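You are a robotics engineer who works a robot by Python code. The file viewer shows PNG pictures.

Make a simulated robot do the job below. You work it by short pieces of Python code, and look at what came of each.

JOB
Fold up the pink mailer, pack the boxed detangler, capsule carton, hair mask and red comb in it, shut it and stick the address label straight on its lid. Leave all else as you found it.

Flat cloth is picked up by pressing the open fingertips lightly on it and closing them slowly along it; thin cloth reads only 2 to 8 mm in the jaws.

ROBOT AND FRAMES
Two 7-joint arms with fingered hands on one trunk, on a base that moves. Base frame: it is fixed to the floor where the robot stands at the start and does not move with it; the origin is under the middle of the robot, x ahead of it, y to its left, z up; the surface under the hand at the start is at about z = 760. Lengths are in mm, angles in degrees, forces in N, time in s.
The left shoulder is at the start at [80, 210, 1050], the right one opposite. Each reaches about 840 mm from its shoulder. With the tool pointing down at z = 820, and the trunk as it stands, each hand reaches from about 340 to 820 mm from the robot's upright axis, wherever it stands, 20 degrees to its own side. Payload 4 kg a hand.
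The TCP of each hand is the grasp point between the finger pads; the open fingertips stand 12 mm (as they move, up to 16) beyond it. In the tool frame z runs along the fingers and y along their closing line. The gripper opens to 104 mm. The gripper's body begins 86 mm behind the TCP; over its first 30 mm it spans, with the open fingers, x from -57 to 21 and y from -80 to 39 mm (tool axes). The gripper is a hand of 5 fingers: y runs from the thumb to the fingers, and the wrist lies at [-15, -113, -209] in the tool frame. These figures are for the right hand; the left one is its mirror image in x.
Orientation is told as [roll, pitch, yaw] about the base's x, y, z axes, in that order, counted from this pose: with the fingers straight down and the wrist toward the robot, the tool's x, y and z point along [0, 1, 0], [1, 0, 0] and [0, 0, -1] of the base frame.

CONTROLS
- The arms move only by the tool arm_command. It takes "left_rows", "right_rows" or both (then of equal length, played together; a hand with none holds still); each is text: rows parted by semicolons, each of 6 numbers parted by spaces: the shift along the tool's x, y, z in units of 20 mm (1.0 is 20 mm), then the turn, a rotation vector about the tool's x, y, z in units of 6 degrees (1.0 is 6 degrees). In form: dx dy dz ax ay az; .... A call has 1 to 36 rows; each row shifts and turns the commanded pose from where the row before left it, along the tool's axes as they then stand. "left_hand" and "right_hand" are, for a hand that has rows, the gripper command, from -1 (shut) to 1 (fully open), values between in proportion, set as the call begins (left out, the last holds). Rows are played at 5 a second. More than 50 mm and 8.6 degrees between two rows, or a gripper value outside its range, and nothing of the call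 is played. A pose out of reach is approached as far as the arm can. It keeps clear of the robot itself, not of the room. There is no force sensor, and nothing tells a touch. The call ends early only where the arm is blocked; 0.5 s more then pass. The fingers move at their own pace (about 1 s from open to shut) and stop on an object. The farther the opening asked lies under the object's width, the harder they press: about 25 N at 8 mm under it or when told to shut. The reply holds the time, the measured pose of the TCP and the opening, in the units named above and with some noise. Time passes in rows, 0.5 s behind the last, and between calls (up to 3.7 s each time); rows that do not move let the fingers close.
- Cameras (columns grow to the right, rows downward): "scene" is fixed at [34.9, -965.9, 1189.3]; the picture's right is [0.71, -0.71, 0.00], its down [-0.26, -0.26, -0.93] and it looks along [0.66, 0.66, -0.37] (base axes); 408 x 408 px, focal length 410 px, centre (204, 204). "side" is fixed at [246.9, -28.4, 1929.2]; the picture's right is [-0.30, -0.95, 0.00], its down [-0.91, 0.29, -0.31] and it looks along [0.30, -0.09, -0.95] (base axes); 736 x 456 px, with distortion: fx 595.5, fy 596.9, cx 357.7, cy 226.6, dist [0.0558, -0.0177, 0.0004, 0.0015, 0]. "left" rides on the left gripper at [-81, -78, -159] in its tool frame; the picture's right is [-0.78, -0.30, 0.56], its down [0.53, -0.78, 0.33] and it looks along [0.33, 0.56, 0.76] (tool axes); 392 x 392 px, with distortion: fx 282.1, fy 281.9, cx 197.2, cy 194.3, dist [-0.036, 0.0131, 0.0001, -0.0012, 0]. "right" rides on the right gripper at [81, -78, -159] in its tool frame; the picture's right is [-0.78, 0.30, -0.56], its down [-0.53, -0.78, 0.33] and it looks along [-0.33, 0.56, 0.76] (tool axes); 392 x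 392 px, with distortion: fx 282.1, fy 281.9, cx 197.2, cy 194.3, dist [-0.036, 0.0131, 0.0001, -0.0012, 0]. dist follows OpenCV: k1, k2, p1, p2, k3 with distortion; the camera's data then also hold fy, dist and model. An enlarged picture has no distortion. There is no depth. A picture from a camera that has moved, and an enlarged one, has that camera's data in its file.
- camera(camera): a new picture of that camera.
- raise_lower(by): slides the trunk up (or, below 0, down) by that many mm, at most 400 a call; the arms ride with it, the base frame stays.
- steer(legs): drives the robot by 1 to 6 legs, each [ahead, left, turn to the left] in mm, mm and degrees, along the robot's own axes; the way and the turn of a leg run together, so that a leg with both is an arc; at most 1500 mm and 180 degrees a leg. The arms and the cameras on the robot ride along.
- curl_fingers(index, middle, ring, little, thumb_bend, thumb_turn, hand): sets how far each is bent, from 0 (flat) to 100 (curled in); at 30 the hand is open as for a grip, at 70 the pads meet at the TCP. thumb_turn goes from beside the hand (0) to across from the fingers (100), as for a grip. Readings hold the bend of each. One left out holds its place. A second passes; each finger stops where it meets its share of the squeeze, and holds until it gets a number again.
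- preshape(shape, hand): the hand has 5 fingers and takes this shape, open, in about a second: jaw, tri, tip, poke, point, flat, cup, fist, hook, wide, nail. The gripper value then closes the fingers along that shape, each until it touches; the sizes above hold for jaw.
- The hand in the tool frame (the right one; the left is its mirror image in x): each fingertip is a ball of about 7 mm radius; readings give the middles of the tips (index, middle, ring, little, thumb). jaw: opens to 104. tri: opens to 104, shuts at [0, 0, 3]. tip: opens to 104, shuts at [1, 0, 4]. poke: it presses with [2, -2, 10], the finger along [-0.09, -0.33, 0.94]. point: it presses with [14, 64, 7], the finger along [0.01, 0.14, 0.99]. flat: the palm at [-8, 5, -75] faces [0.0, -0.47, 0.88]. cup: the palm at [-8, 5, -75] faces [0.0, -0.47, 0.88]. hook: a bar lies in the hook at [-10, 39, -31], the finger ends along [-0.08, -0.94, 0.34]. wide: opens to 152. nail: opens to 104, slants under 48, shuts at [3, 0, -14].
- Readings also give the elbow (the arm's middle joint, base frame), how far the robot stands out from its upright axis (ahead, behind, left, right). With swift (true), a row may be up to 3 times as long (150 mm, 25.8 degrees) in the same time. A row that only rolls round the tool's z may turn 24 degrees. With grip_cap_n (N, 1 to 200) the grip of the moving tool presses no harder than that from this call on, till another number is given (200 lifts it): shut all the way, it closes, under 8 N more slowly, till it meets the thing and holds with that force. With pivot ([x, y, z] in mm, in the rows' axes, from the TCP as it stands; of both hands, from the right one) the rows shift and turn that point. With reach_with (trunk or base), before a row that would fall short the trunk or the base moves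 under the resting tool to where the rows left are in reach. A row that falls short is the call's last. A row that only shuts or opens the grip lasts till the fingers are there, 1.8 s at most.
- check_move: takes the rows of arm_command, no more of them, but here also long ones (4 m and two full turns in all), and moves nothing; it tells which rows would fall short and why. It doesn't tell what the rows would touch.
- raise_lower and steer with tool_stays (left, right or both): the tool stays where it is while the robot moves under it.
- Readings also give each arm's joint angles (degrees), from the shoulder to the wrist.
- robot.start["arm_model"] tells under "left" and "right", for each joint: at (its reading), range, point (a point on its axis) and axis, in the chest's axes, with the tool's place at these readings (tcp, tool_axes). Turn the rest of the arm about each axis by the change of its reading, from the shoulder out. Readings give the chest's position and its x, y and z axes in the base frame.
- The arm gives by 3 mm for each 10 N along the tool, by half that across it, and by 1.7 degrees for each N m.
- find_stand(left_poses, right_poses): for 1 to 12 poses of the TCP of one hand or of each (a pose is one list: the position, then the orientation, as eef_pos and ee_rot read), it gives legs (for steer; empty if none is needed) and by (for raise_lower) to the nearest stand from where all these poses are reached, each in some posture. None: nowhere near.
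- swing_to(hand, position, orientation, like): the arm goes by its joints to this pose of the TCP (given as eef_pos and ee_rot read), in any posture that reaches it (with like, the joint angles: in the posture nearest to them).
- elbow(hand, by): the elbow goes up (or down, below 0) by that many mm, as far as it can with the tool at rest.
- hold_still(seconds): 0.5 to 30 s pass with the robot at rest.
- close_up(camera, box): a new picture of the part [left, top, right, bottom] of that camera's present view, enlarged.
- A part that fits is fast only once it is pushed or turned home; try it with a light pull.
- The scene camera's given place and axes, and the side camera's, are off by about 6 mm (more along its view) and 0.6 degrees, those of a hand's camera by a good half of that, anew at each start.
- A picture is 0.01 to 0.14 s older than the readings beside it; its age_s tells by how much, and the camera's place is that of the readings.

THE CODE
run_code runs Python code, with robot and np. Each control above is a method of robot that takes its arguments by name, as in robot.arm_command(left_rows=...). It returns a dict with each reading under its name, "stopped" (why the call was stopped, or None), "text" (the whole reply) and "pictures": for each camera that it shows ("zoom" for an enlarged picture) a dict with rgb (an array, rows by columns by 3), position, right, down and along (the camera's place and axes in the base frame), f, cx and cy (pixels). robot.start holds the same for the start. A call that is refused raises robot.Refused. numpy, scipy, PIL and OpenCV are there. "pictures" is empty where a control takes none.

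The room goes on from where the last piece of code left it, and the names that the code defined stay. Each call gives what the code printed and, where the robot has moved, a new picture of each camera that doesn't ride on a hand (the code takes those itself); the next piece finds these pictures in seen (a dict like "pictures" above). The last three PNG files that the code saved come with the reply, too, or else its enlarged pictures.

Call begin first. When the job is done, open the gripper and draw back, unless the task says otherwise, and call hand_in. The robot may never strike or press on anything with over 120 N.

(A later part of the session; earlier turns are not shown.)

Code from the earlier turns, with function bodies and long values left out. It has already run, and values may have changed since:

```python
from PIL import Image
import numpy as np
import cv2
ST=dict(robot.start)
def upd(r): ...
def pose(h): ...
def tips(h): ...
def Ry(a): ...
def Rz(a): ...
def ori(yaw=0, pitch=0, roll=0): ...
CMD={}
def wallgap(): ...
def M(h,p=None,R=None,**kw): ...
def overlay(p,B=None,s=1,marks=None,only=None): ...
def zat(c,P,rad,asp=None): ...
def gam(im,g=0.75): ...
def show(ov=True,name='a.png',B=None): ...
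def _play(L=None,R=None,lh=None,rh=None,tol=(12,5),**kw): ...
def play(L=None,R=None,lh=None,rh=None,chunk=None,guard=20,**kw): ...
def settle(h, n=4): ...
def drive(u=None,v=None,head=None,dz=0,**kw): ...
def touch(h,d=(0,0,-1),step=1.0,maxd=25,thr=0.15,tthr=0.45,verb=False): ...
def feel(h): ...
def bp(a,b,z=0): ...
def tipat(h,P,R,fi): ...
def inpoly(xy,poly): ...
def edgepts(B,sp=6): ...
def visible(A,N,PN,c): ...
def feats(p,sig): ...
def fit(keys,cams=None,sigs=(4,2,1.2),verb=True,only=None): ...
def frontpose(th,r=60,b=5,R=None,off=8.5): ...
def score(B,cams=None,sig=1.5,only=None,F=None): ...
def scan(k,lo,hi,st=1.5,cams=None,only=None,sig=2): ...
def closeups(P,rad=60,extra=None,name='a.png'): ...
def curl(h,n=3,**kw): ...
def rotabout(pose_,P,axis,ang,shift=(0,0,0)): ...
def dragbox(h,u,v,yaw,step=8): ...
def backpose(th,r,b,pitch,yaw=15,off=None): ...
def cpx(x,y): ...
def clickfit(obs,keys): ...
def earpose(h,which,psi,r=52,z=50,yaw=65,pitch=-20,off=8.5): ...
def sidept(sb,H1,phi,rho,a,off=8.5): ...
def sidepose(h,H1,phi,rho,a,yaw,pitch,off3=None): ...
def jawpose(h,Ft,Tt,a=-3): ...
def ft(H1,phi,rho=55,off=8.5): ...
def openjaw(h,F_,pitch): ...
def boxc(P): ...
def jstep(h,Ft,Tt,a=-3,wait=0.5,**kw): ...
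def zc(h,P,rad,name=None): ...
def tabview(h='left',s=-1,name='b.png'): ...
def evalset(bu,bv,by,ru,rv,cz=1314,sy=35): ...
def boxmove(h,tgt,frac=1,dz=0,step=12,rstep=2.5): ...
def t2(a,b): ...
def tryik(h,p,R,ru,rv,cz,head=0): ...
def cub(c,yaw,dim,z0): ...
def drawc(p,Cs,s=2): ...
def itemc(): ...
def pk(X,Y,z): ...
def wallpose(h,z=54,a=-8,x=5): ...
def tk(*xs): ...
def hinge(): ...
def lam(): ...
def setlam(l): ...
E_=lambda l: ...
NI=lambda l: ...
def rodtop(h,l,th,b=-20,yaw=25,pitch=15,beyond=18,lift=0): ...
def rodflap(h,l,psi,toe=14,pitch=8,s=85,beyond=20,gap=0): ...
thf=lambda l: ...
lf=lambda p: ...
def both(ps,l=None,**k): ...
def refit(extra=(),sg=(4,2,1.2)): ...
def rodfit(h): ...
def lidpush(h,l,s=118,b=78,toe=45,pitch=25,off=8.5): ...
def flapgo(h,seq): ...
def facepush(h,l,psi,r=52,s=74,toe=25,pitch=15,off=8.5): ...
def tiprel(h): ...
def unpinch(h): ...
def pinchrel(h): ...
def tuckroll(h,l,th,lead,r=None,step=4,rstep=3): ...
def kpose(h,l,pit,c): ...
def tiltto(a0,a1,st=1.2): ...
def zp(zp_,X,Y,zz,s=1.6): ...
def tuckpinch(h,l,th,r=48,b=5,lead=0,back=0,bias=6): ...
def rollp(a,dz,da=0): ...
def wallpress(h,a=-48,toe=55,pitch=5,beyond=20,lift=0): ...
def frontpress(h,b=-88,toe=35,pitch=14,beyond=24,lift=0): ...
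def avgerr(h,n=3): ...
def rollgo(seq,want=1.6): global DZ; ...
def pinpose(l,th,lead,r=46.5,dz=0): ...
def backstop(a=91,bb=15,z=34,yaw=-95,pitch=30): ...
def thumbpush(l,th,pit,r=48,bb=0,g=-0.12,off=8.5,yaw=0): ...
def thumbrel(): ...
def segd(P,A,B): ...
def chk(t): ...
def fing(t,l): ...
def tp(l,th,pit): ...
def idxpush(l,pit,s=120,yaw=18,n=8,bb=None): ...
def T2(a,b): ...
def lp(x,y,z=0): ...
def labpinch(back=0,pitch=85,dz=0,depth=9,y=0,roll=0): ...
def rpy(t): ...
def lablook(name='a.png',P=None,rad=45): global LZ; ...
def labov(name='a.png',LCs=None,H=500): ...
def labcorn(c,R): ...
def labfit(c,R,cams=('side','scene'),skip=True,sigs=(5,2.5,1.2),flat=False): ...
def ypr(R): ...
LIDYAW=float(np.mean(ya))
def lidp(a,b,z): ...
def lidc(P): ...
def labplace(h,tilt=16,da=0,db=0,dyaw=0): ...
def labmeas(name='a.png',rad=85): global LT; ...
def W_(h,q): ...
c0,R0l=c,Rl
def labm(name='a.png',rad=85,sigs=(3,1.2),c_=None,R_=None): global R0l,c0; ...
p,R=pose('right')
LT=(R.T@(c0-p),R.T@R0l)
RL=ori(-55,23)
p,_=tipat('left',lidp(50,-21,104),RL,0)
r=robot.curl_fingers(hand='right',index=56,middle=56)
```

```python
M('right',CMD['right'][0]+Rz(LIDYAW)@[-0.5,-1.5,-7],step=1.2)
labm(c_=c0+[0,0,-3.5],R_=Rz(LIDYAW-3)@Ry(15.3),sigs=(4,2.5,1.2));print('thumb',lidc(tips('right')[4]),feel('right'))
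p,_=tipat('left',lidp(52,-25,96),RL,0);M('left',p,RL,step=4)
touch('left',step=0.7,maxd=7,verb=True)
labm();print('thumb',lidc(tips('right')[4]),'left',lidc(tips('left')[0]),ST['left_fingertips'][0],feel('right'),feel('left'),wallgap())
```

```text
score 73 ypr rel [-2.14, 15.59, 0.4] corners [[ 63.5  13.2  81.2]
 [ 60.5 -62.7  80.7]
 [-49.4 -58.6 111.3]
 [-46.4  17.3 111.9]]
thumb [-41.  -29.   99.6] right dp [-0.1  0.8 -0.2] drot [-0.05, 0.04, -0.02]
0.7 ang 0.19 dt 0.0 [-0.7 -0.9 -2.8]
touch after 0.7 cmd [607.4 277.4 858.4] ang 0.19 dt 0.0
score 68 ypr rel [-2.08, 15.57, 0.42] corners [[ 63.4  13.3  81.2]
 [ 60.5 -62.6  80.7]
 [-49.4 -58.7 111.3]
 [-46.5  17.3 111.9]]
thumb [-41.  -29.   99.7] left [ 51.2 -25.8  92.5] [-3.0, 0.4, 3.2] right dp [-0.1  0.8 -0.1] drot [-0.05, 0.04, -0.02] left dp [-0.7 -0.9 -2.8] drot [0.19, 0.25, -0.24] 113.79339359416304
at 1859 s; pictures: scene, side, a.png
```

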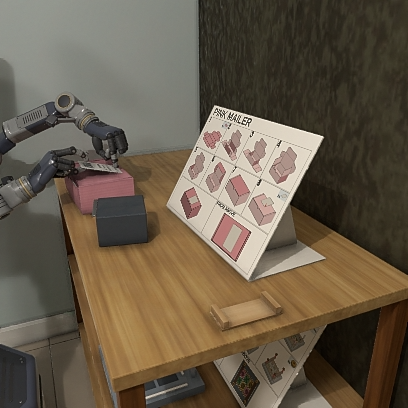

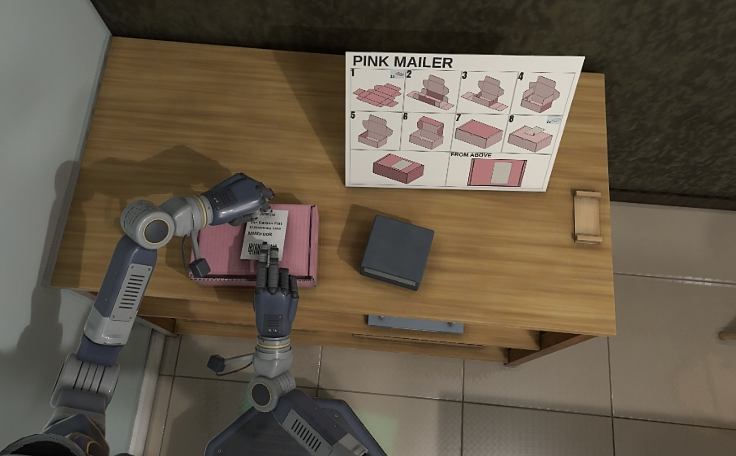

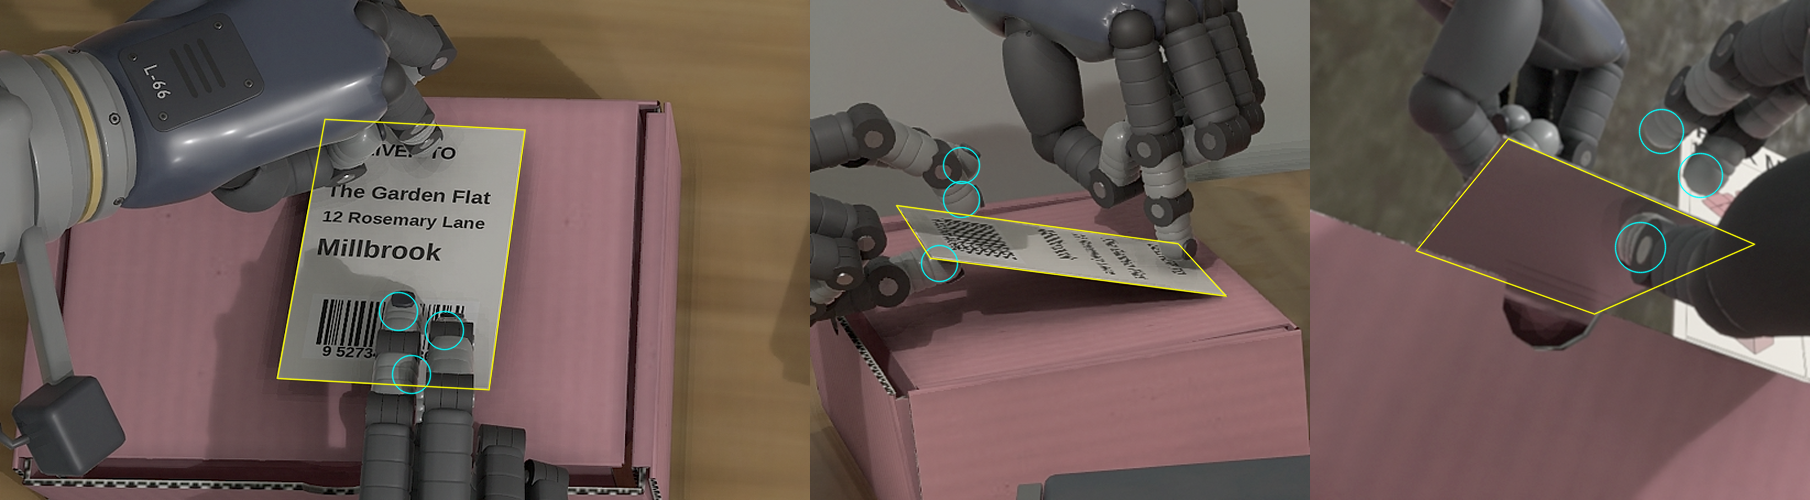

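```python
M('left',CMD['left'][0]+[0,0,-3.3],step=1)
labm();print('left',lidc(tips('left')[0]),ST['left_fingertips'][0],feel('left'))
M('left',CMD['left'][0]+Rz(LIDYAW)@[-1.5,3,0],step=1)
labm();print('thumb',lidc(tips('right')[4]),'left',lidc(tips('left')[0]),ST['left_fingertips'][0],feel('right'),feel('left'),wallgap())
```

```text
score 67 ypr rel [-2.16, 15.49, 0.39] corners [[ 63.5  13.2  81.2]
 [ 60.5 -62.8  80.8]
 [-49.4 -58.6 111.2]
 [-46.4  17.3 111.7]]
left [ 51.3 -24.6  91.4] [-3.0, 0.0, 2.6] left dp [-0.4 -0.2 -1. ] drot [0.28, 0.3, -0.14]
score 67 ypr rel [-1.85, 15.8, 0.39] corners [[ 62.   15.1  81.1]
 [ 59.4 -60.8  80.6]
 [-50.4 -57.3 111.7]
 [-47.8  18.7 112.2]]
thumb [-41.1 -29.   99.7] left [ 51.  -23.2  89.7] [-2.9, 0.7, 3.4] right dp [-0.2  0.8 -0.1] drot [-0.05, 0.04, -0.02] left dp [ 0.3 -0.9 -2.2] drot [0.28, 0.3, -0.14] 114.25951043952159
at 1861 s; pictures: scene, side, a.png
```

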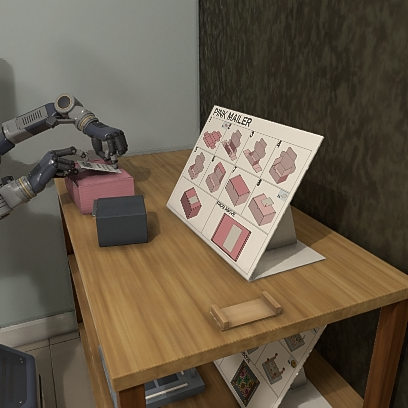

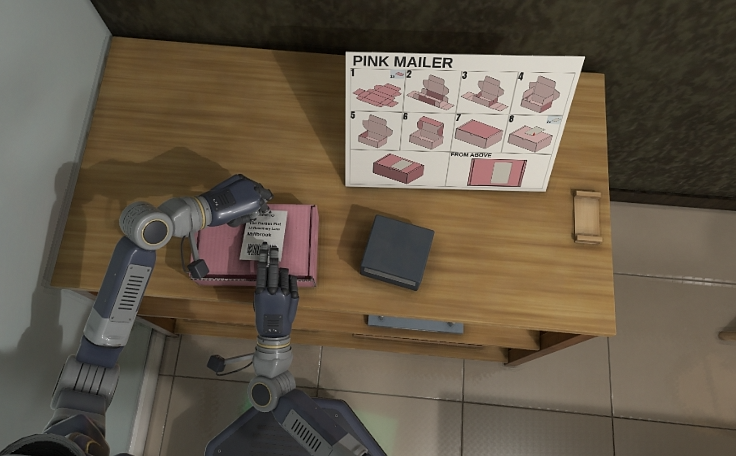

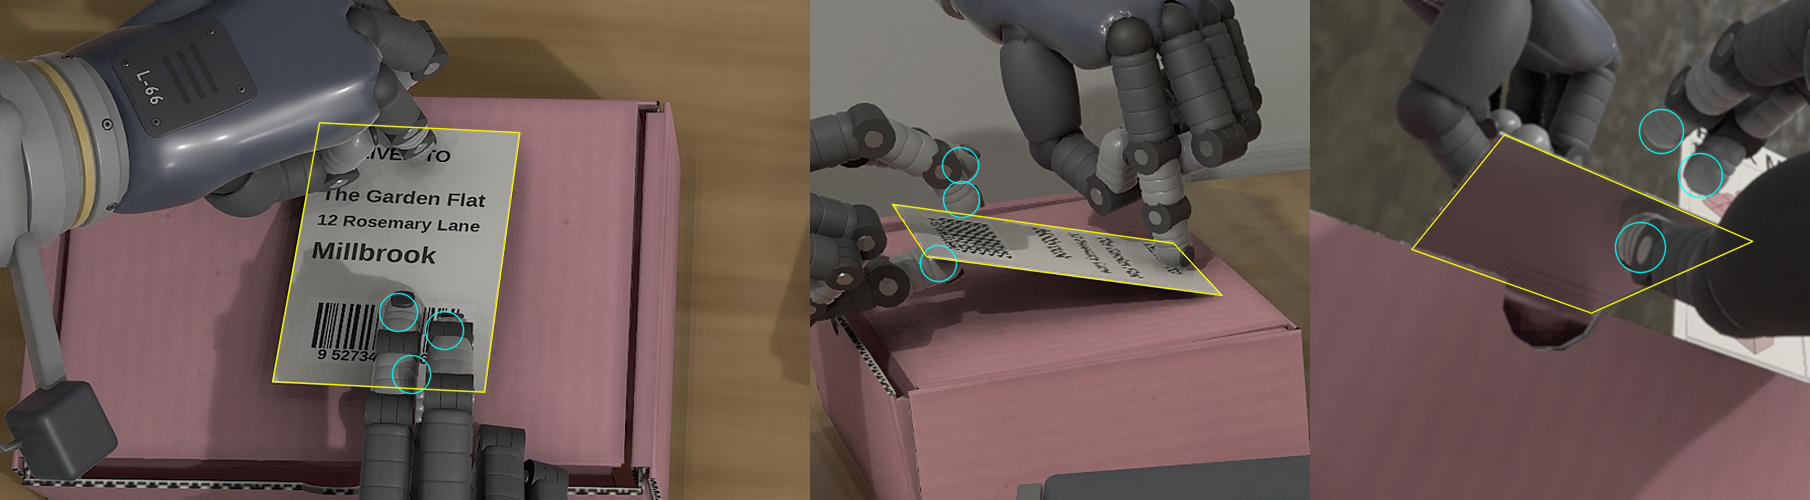

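```python
M('left',CMD['left'][0]+[0,0,4],step=2)
M('right',CMD['right'][0]+Rz(LIDYAW)@[0,-3.4,0],step=1)
labm();print('thumb',lidc(tips('right')[4]),'left',lidc(tips('left')[0]),ST['left_fingertips'][0],feel('right'),feel('left'))
```

```text
score 69 ypr rel [-0.13, 15.51, 0.3] corners [[ 60.9  15.2  81.1]
 [ 60.7 -60.8  80.7]
 [-49.4 -60.6 111.2]
 [-49.1  15.4 111.6]]
thumb [-41.1 -33.8  99.6] left [ 51.9 -22.7  93. ] [-1.7, 0.8, 3.8] right dp [-0.1 -0.7 -0.2] drot [-0.05, 0.04, -0.02] left dp [ 0.1 -0.9 -2.6] drot [0.25, 0.17, -0.0]
at 1863 s; pictures: scene, side, a.png
```

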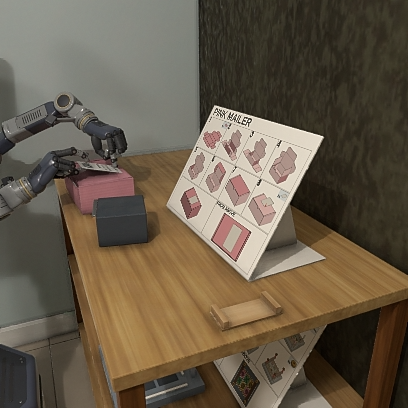

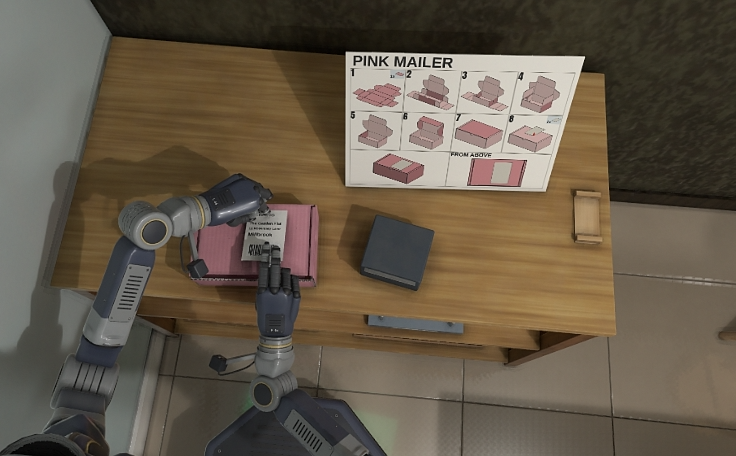

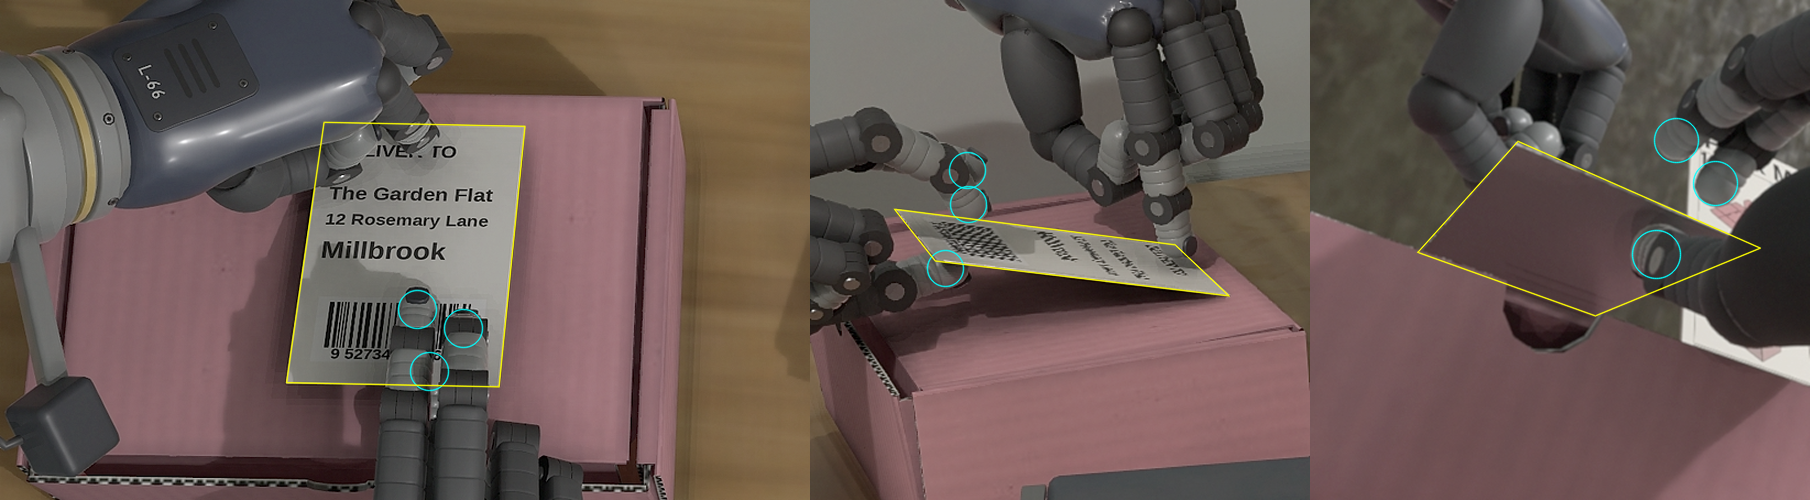

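```python
M('left',CMD['left'][0]+Rz(LIDYAW)@[0,1,-4.4],step=1.5)
labm();print('left',lidc(tips('left')[0]),ST['left_fingertips'][0],feel('left'))
if abs(ypr(Rz(-LIDYAW)@R0l)[0])<1:
    M('right',CMD['right'][0]+Rz(LIDYAW)@[-40,0,2],step=22)
    Rg=Rz(LIDYAW)@Ry(-1.6);cg=lidp(3,-22,79.5)
    labm(c_=cg,R_=Rg,sigs=(5,2.5,1.2));print('thumb',lidc(tips('right')[4]),'left',lidc(tips('left')[0]),ST['left_fingertips'][0],feel('right'),feel('left'))
```

```text
score 66 ypr rel [-0.06, 15.49, 0.29] corners [[ 60.9  15.3  81. ]
 [ 60.7 -60.7  80.7]
 [-49.4 -60.6 111.2]
 [-49.2  15.4 111.5]]
left [ 52.3 -20.4  89.4] [-1.7, 0.8, 3.8] left dp [ 0.4  0.5 -1.8] drot [0.19, 0.25, -0.04]
score 75 ypr rel [0.95, -1.89, -0.14] corners [[ 60.5  15.9  80.7]
 [ 61.7 -60.1  80.9]
 [-52.4 -62.   77.1]
 [-53.7  14.   77. ]]
thumb [-83.6 -32.7 101.6] left [ 50.3 -20.3  89.3] [-3.1, -0.3, 3.5] right dp [-2.6  0.3 -0.2] drot [-0.07, 0.05, -0.01] left dp [ 0.1  0.3 -1.8] drot [0.25, 0.17, -0.0]
at 1865 s; pictures: scene, side, a.png
```

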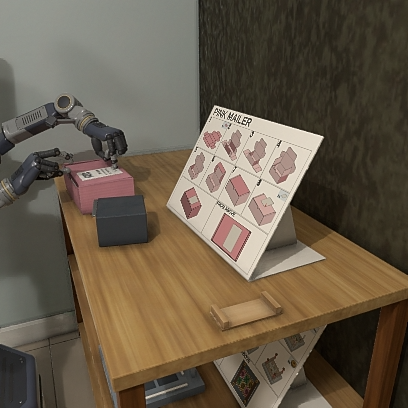

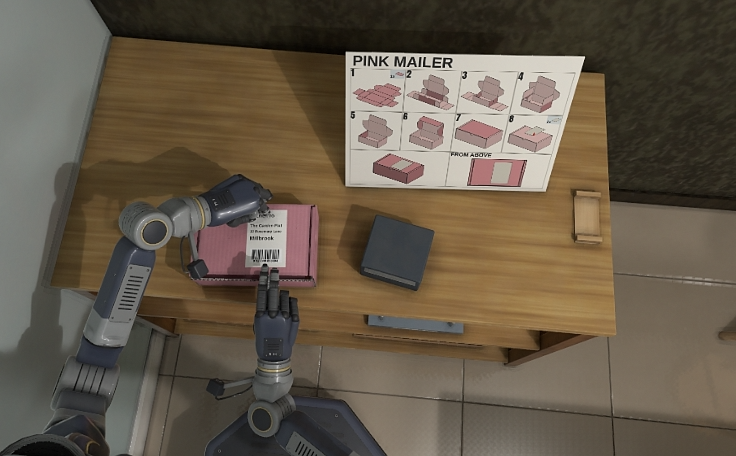

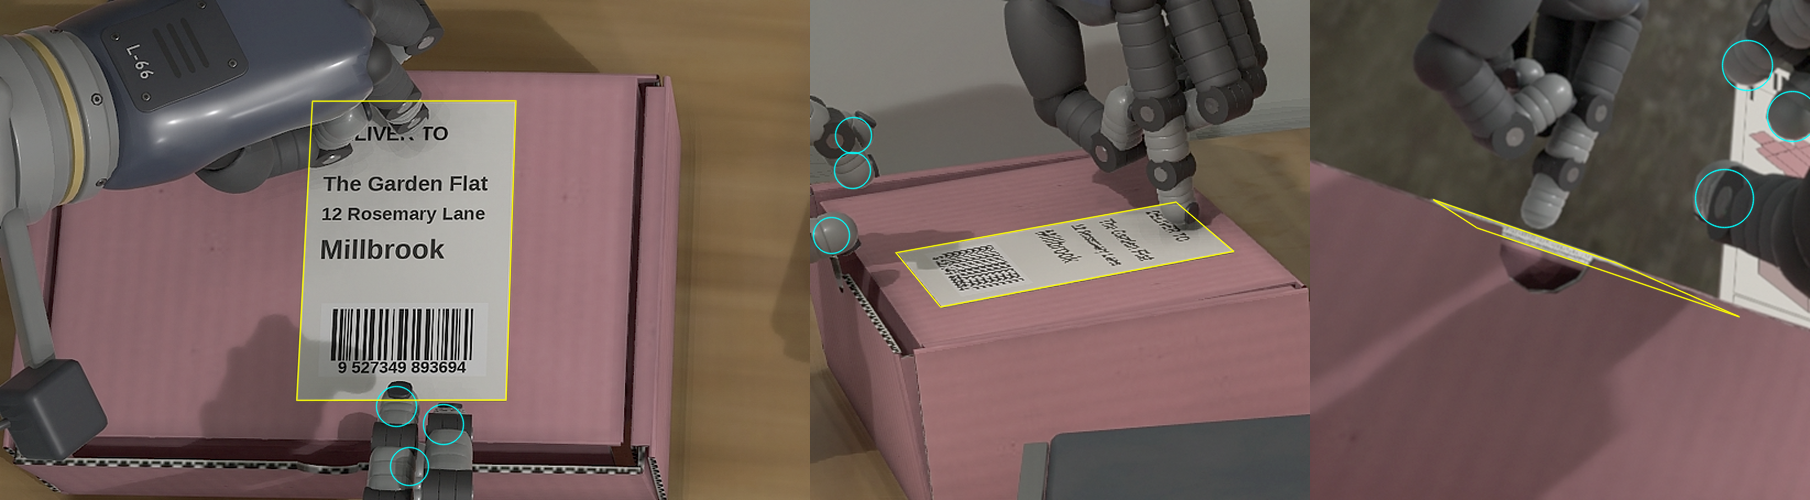

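```python
M('right',CMD['right'][0]+np.array([-45,-30,25]),step=20)
M('left',CMD['left'][0]+[0,0,30],step=10)
p,_=tipat('left',lidp(20,95,150),RL,0);M('left',p,RL,step=20);print(wallgap())
labm()
Z=zat('side',lidp(0,0,80),135);im=gam(Z['rgb']);Image.fromarray(cv2.resize(im,None,fx=1000/im.shape[0],fy=1000/im.shape[0],interpolation=cv2.INTER_CUBIC)).save('b.png');print(im.shape)
```

```text
77.19932218438134
score 97 ypr rel [1.03, -1.9, -0.12] corners [[ 60.3  16.   80.8]
 [ 61.7 -59.9  80.9]
 [-52.4 -62.   77.2]
 [-53.8  14.   77. ]]
(454, 736, 3)
at 1869 s; pictures: scene, side, a.png, b.png
```

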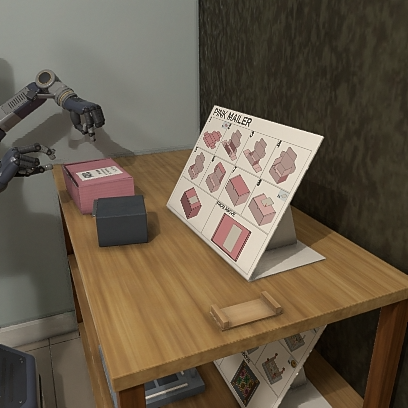

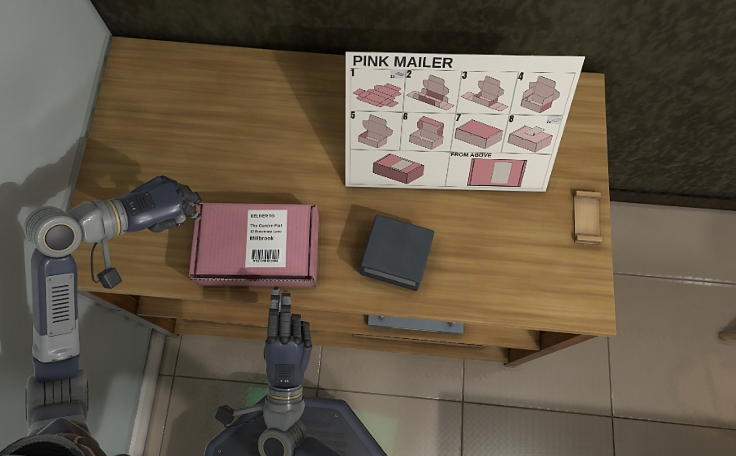

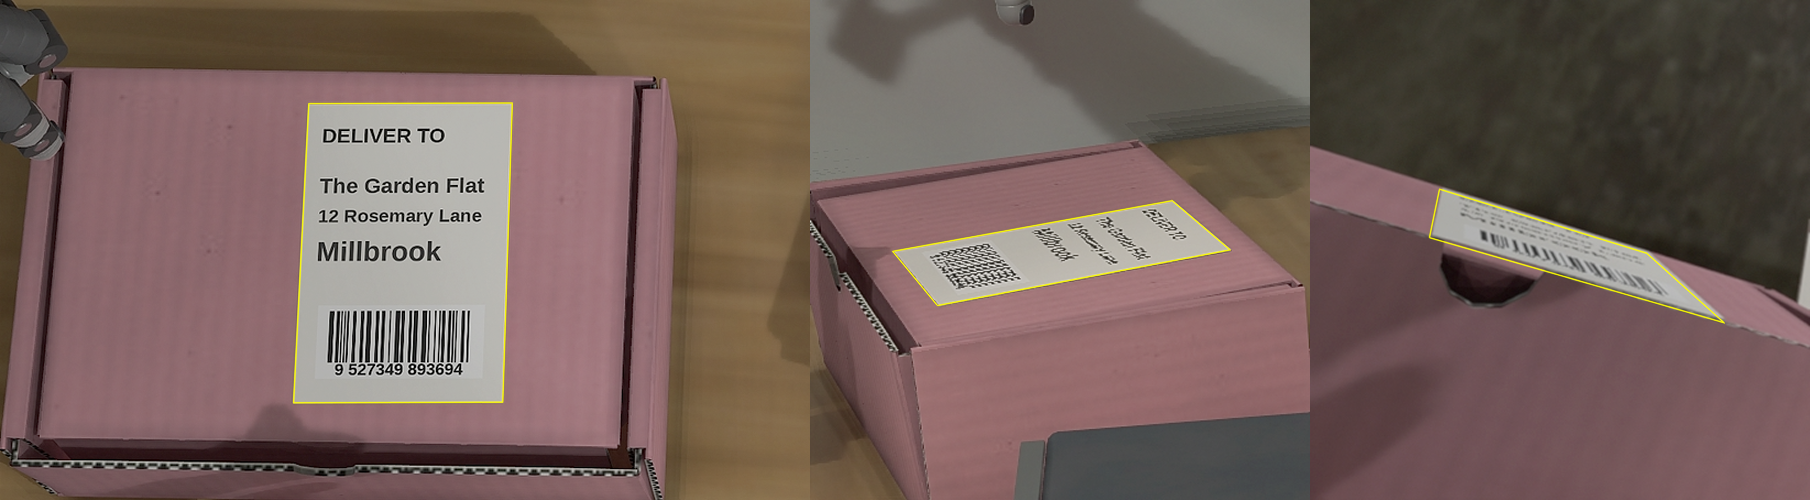

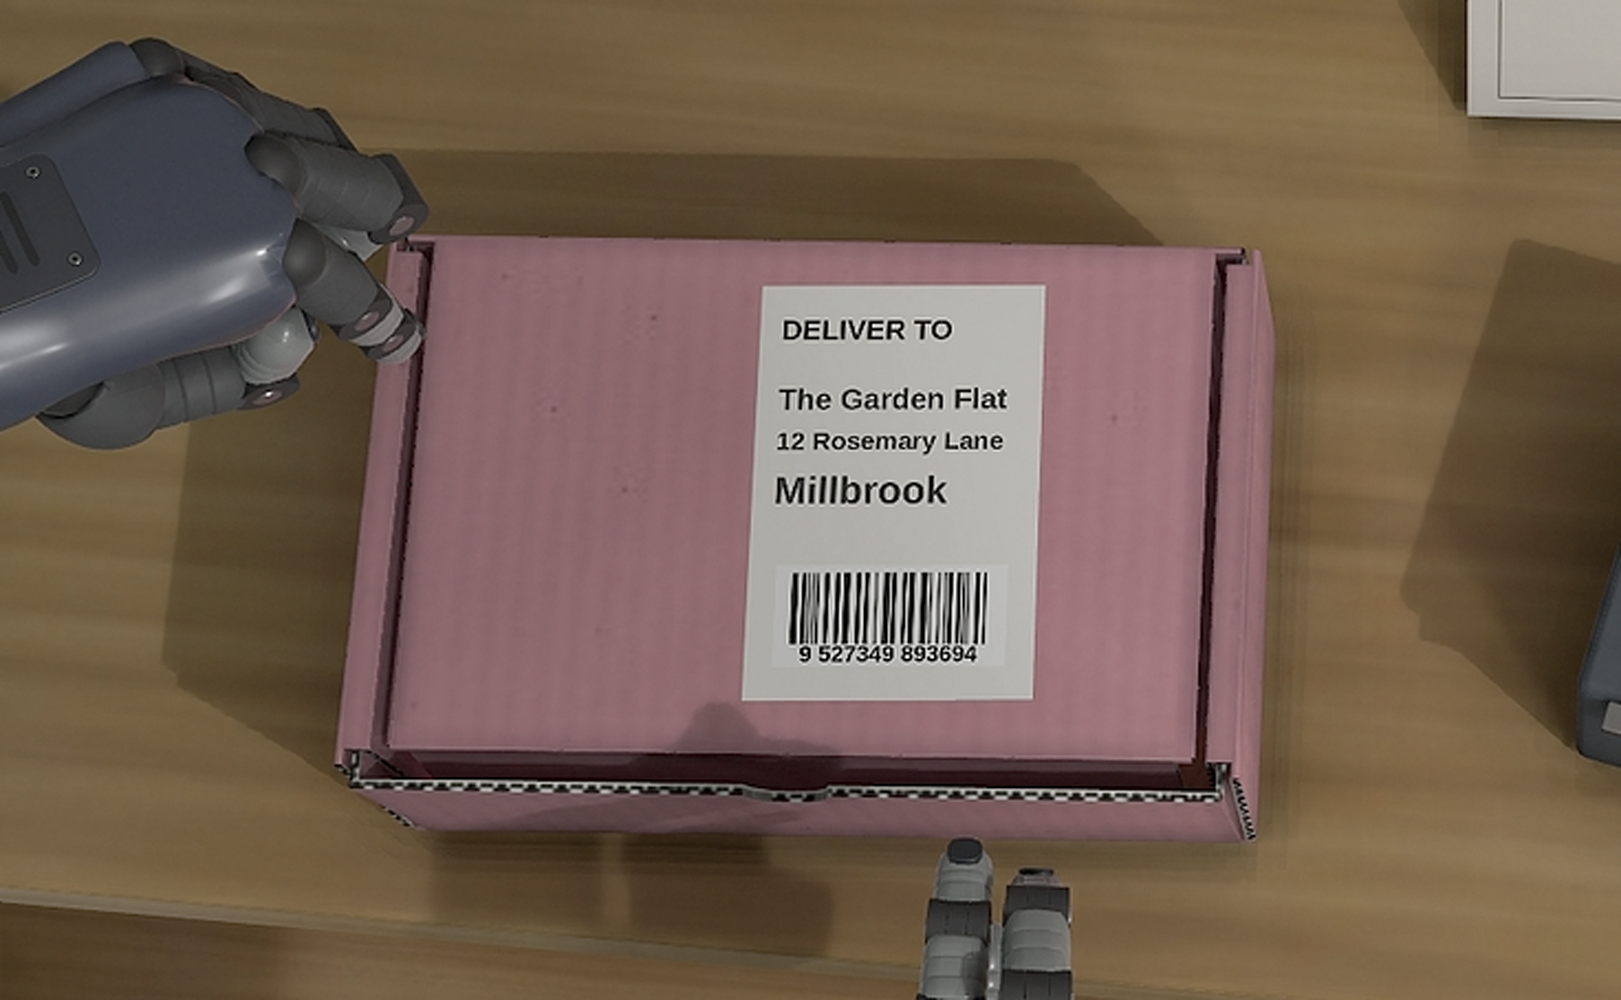

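```python
r=robot.preshape(shape='jaw',hand='left');upd(r)
M('left',None,lh=-1,grip_cap_n=20);M('left',None)
print(ST['left_fingertips'])
RP=ori(-50,4)
TP=np.mean([ST['left_fingertips'][i] for i in (0,1,4)],0);print(TP)
def pz(a): return 80.8+(a-60.3)*(3.7/114)
def ptip(a,b,h): return tipat('left',lidp(a,b,pz(a)+6.5+h),RP,TP)[0]
M('left',ptip(4,-23,45),RP,step=20,rstep=5);print(wallgap())
M('left',ptip(4,-23,6),RP,step=10)
print([lidc(t) for t in tips('left')],feel('left'))
for h in (3,1,-1,-2.5):
    M('left',ptip(4,-23,h),RP,step=1.5);print(h,feel('left'),[round(lidc(t)[2],1) for t in tips('left')],ST['left_fingertips'][0])
labm()
```

```text
[[-5.6, 48.0, 6.6], [11.3, 3.9, 3.9], [27.7, 4.1, 0.8], [43.1, 6.3, -12.9], [0.3, -4.0, 2.9]]
[ 2.  16.   4.5]
97.32042764664959
[array([ 11.5, -47. ,  86.3]), array([-0.2, -2.6, 90.6]), array([ 30.9, -15.6,  94.3]), array([ 44.4,  -7.2, 105.8]), array([  2.2, -28.7, 100.7])] left dp [ 0.9 -0.7 -2.7] drot [0.06, -0.08, -0.29]
3 left dp [ 0.3 -1.8 -2.1] drot [-0.01, -0.14, -0.19] [np.float64(84.0), np.float64(88.2), np.float64(92.0), np.float64(103.4), np.float64(98.4)] [-5.7, 38.6, 8.5]
1 left dp [ 0.  -0.2 -0.4] drot [-0.03, -0.28, -0.19] [np.float64(83.7), np.float64(87.9), np.float64(91.8), np.float64(103.2), np.float64(98.1)] [-5.7, 38.6, 8.5]
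-1 left dp [0.3 0.  1.1] drot [-0.38, -0.32, -0.2] [np.float64(83.5), np.float64(87.4), np.float64(91.3), np.float64(102.7), np.float64(97.7)] [-5.7, 38.6, 8.5]
-2.5 left dp [0.2 0.7 1.5] drot [-0.69, -0.58, -0.2] [np.float64(82.6), np.float64(86.2), np.float64(90.4), np.float64(101.8), np.float64(96.7)] [-5.7, 38.6, 8.5]
score 65 ypr rel [0.93, -1.96, 0.11] corners [[ 60.5  15.8  81. ]
 [ 61.7 -60.2  80.8]
 [-52.4 -62.   76.9]
 [-53.7  14.   77.1]]
at 1885 s; pictures: scene, side, a.png
```

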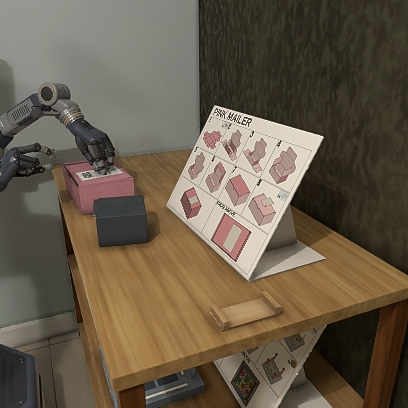

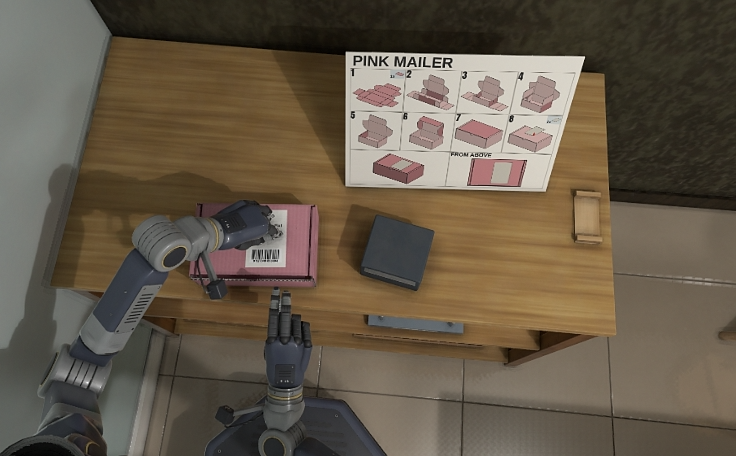

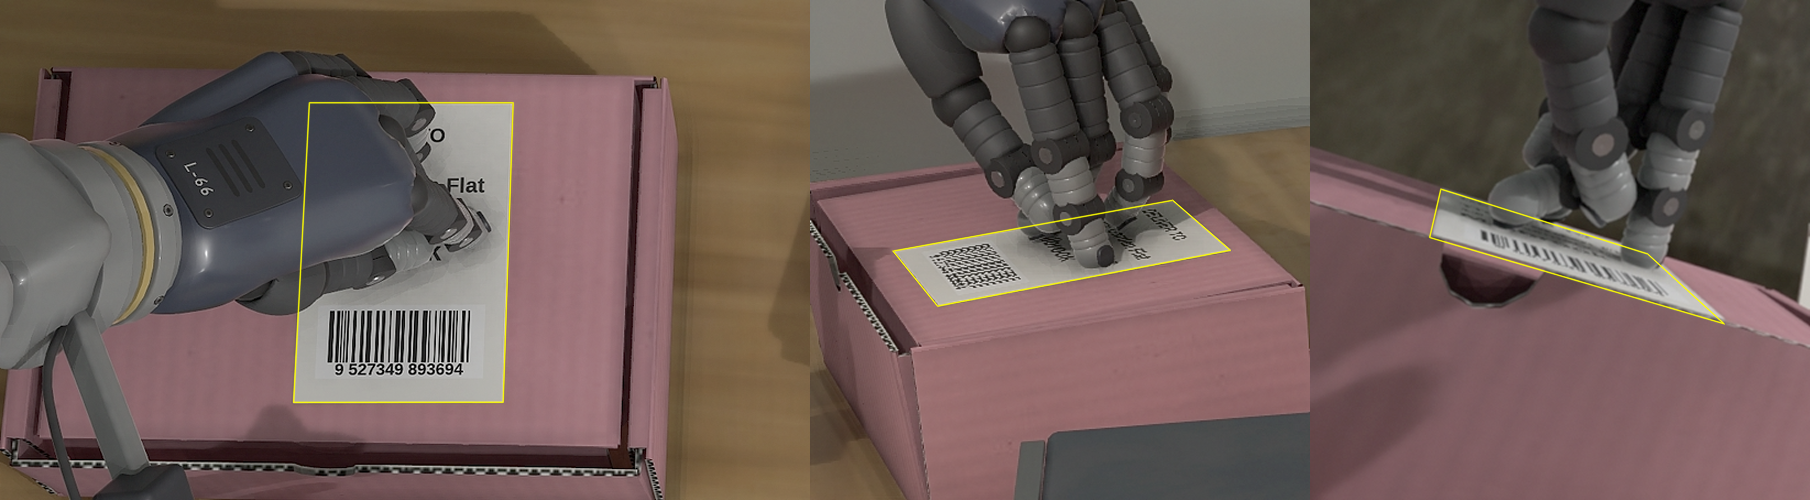

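```python
M('left',CMD['left'][0]+[0,0,12],step=4)
M('left',CMD['left'][0]+[0,0,50],step=15)
M('left',None,lh=1);M('left',None);r=robot.hold_still(seconds=1.5);upd(r);print(ST['left_fingertips'])
M('left',None,lh=-1,grip_cap_n=20);r=robot.hold_still(seconds=2);upd(r);print(ST['left_fingertips'],ST['left_bend'])
labm()
```

```text
[[-6.2, 57.5, 2.8], [10.3, 58.6, 4.6], [28.0, 59.0, 0.7], [43.4, 53.3, -18.7], [0.4, -59.6, 0.5]]
[[-9.4, 1.8, 3.5], [11.7, 2.0, 2.8], [28.3, 2.7, 0.2], [42.5, 5.9, -12.1], [1.2, 1.9, 0.3]] [71.0, 71.0, 71.0, 71.0, 74.0, 100.0]
score 82 ypr rel [0.96, -1.91, -0.14] corners [[ 60.4  15.9  80.8]
 [ 61.6 -60.1  81. ]
 [-52.5 -62.   77.2]
 [-53.7  14.   77. ]]
at 1903 s; pictures: scene, side, a.png
```

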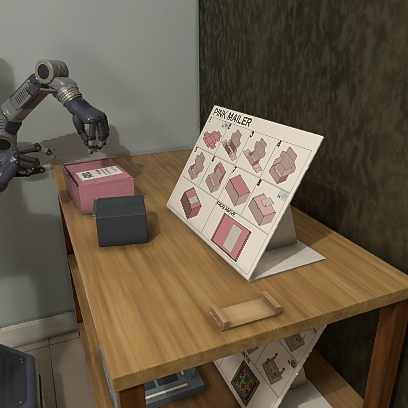

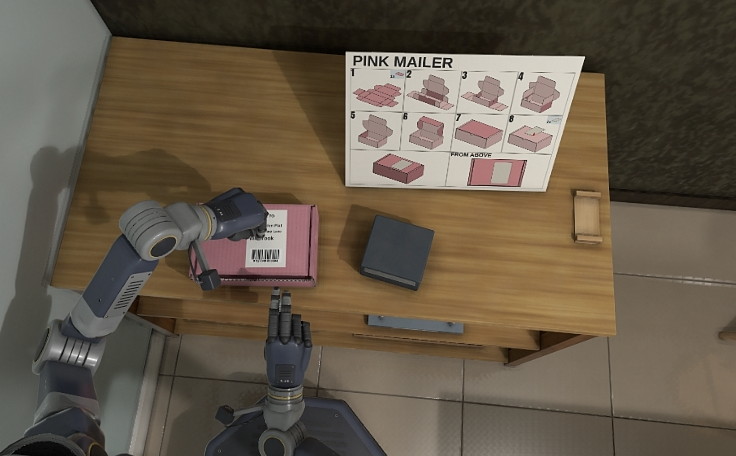

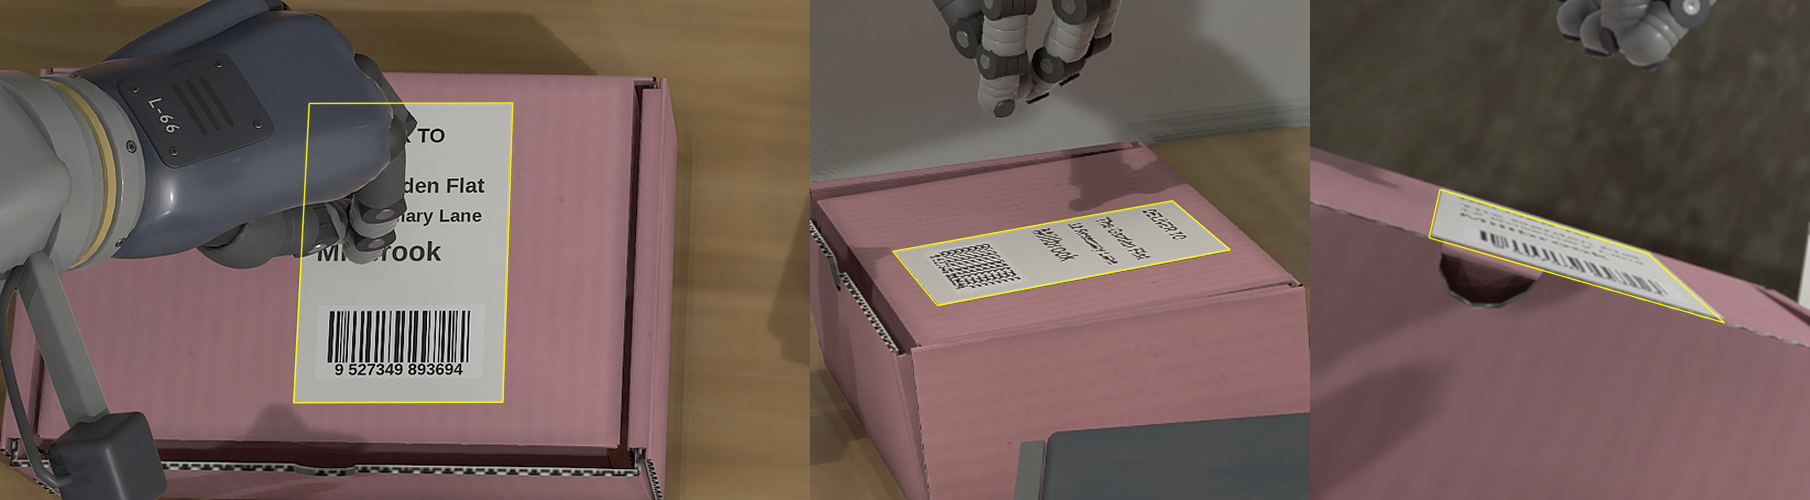

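```python
TP=np.mean([ST['left_fingertips'][i] for i in (0,1)],0)
def press(a,b,depth=3.5,hold=1.0,first=False):
    M('left',ptip(a,b,14),RP,step=15)
    M('left',ptip(a,b,4),RP,step=4);z0=pose('left')[0][2]-CMD['left'][0][2]
    M('left',ptip(a,b,-depth),RP,step=1.5)
    r=robot.hold_still(seconds=hold);upd(r)
    print((a,b),'free dz %.1f'%z0,feel('left'),[np.round(lidc(t),1).tolist() for t in tips('left')[:2]],'wall %.0f'%wallgap())
    M('left',ptip(a,b,3),RP,step=2.5)
    M('left',ptip(a,b,14),RP,step=8)
press(4,-23,2.5)
press(44,-2,2.5);press(44,-44,2.5)
labm()
```

```text
(4, -23) free dz -3.3 left dp [ 0.8 -0.7  4.1] drot [-0.4, -0.46, -0.29] [[-3.8, -28.5, 85.7], [12.0, -17.2, 87.7]] wall 104
(44, -2) free dz -2.3 left dp [ 0.7 -1.   3. ] drot [-0.32, -0.4, -0.09] [[36.9, -7.9, 86.4], [52.9, 3.3, 87.7]] wall 100
(44, -44) free dz -1.1 left dp [ 0.  -0.9  3.8] drot [-0.24, -0.33, -0.19] [[35.5, -49.5, 88.4], [51.5, -39.0, 88.4]] wall 115
score 63 ypr rel [1.04, -1.88, -0.13] corners [[ 60.4  15.9  80.7]
 [ 61.8 -60.   80.9]
 [-52.3 -62.1  77.2]
 [-53.7  13.9  77. ]]
at 1922 s; pictures: scene, side, a.png
```

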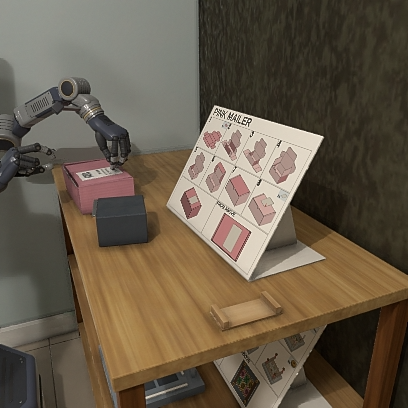

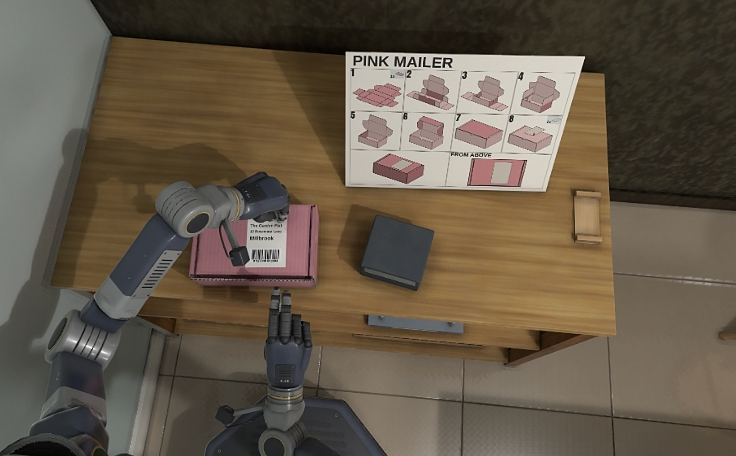

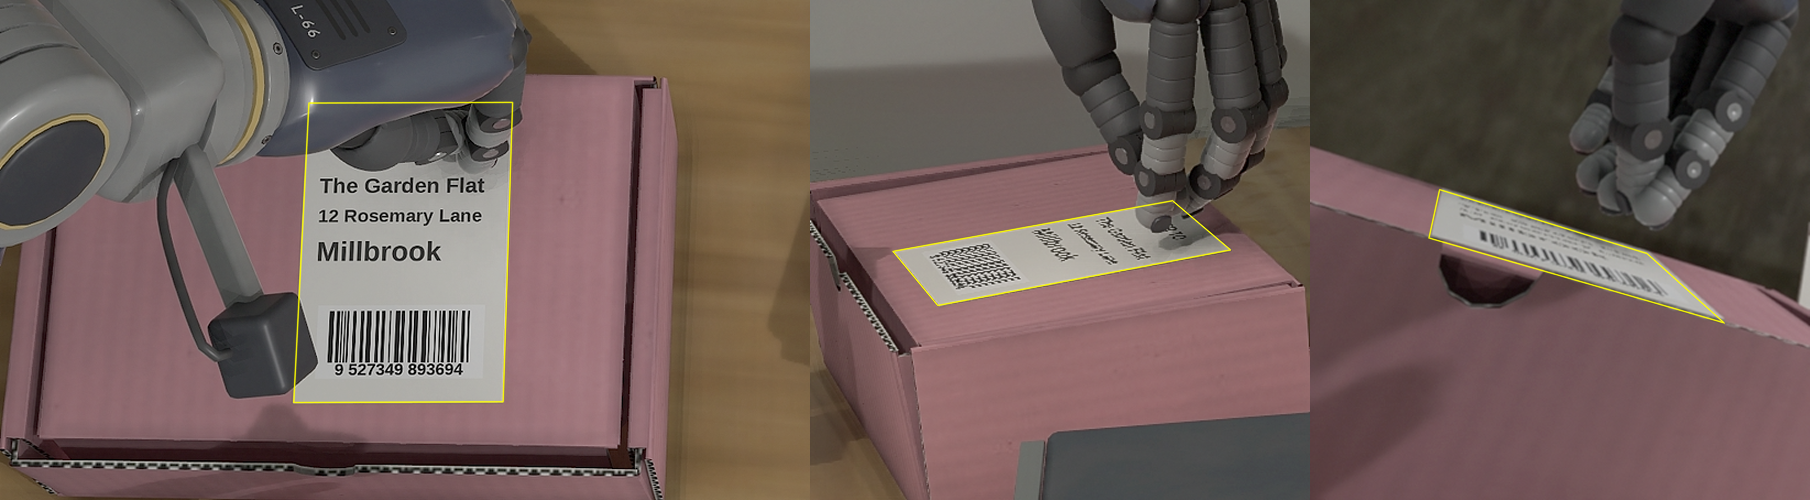

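```python
M('right',CMD['right'][0]+np.array([-15,-90,20]),step=20)
for a,b in [(4,-44),(4,-2),(-36,-2),(-36,-44),(-20,-23),(24,-23)]:
    press(a,b,1.5)
M('left',ptip(10,-10,60),RP,step=20);M('left',ptip(10,110,80),RP,step=20);print(wallgap())
labm()
```

```text
(4, -44) free dz -2.4 left dp [-0.1  0.6  0.8] drot [-0.1, -0.35, -0.29] [[-3.5, -47.8, 85.2], [11.0, -37.0, 84.7]] wall 112
(4, -2) free dz -2.1 left dp [-0.4  0.4  2.2] drot [-0.09, -0.2, -0.29] [[-3.8, -6.0, 86.6], [11.1, 5.3, 86.0]] wall 99
(-36, -2) free dz -1.3 left dp [0.5 0.5 2.5] drot [-0.17, -0.27, -0.19] [[-42.9, -6.0, 85.6], [-27.6, 4.8, 85.1]] wall 101
(-36, -44) free dz -2.1 left dp [ 0.1 -0.2  3. ] drot [-0.09, -0.2, -0.39] [[-43.4, -48.6, 86.1], [-27.4, -39.3, 86.3]] wall 112
(-20, -23) free dz -2.5 left dp [0.4 0.1 3.2] drot [-0.17, -0.27, -0.29] [[-27.1, -27.3, 86.8], [-11.1, -18.0, 87.0]] wall 107
(24, -23) free dz -2.5 left dp [0.8 1.1 2.5] drot [-0.17, -0.27, -0.29] [[17.5, -26.4, 87.5], [33.4, -17.1, 87.7]] wall 104
50.552631575047144
score 96 ypr rel [1.06, -1.86, -0.16] corners [[ 60.2  16.   80.8]
 [ 61.6 -60.   81. ]
 [-52.5 -62.1  77.3]
 [-53.9  13.9  77. ]]
at 1961 s; pictures: scene, side, a.png
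```

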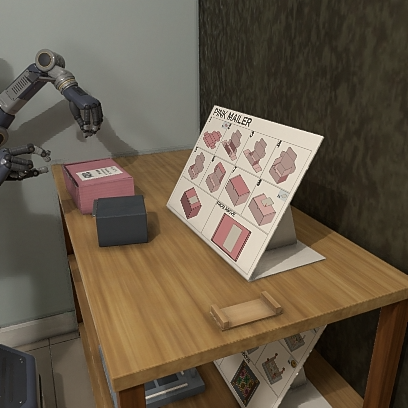

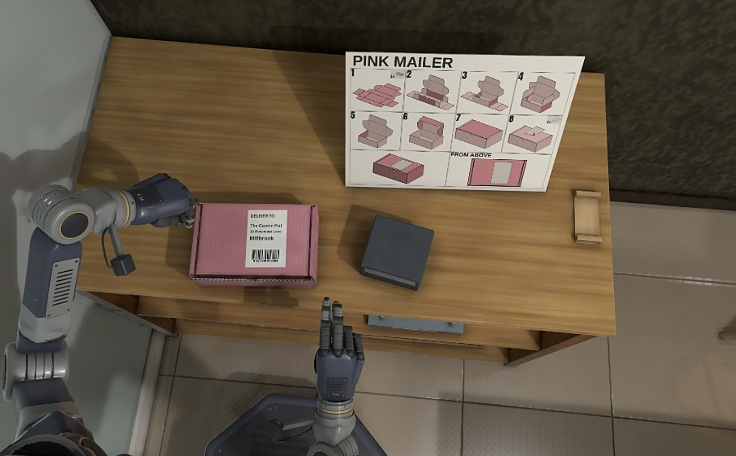

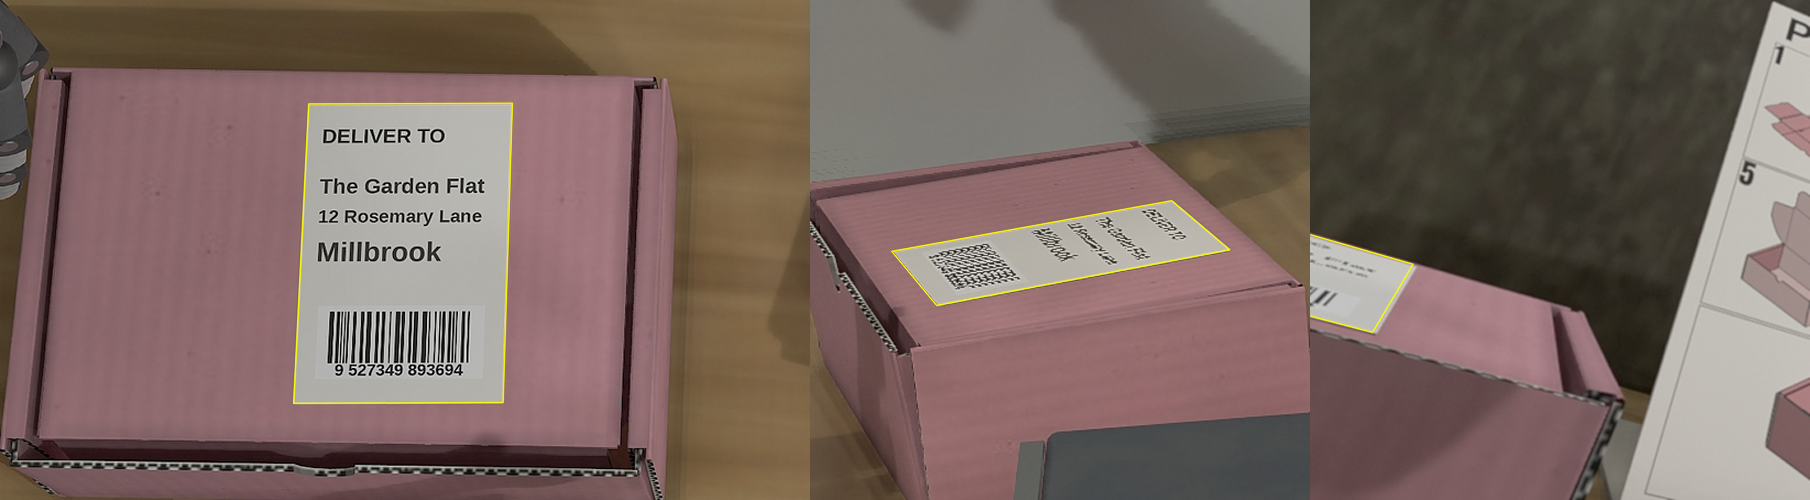

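```python
def lidlab():
    Z=zat('side',lidp(0,0,80),125);return Z
Za=lidlab()
M('left',ptip(35,-15,50),RP,step=25);M('left',ptip(35,-15,8),RP,step=12)
M('left',ptip(35,-15,4),RP,step=2);print(feel('left'))
M('left',ptip(35,-15,2.3),RP,step=1);print(feel('left'),lidc(tips('left')[0]))
M('left',ptip(35,-21,2.3),RP,step=1.2);print(feel('left'),lidc(tips('left')[0]))
M('left',ptip(35,-21,14),RP,step=3)
M('left',ptip(10,-10,60),RP,step=20);M('left',ptip(10,110,80),RP,step=20);print(wallgap())
labm();Zb=lidlab()
A_=gam(Za['rgb']).astype(float).mean(2);B_=gam(Zb['rgb']).astype(float).mean(2)
Image.fromarray(cv2.resize(np.dstack([A_,B_,B_]).astype(np.uint8),None,fx=2,fy=2,interpolation=cv2.INTER_CUBIC)).save('b.png')
```

```text
left dp [ 0.7  0.  -2.4] drot [-0.08, -0.06, -0.3]
left dp [ 0.6  0.1 -0.8] drot [-0.01, -0.14, -0.29] [ 28.1 -19.4  88.4]
left dp [ 0.9 -0.  -1.3] drot [-0.01, -0.14, -0.29] [ 28.4 -25.5  87.9]
49.814609492090995
score 96 ypr rel [1.06, -1.85, -0.12] corners [[ 60.2  16.   80.8]
 [ 61.6 -60.   81. ]
 [-52.5 -62.1  77.3]
 [-53.9  13.9  77.1]]
at 1975 s; pictures: scene, side, a.png, b.png
```

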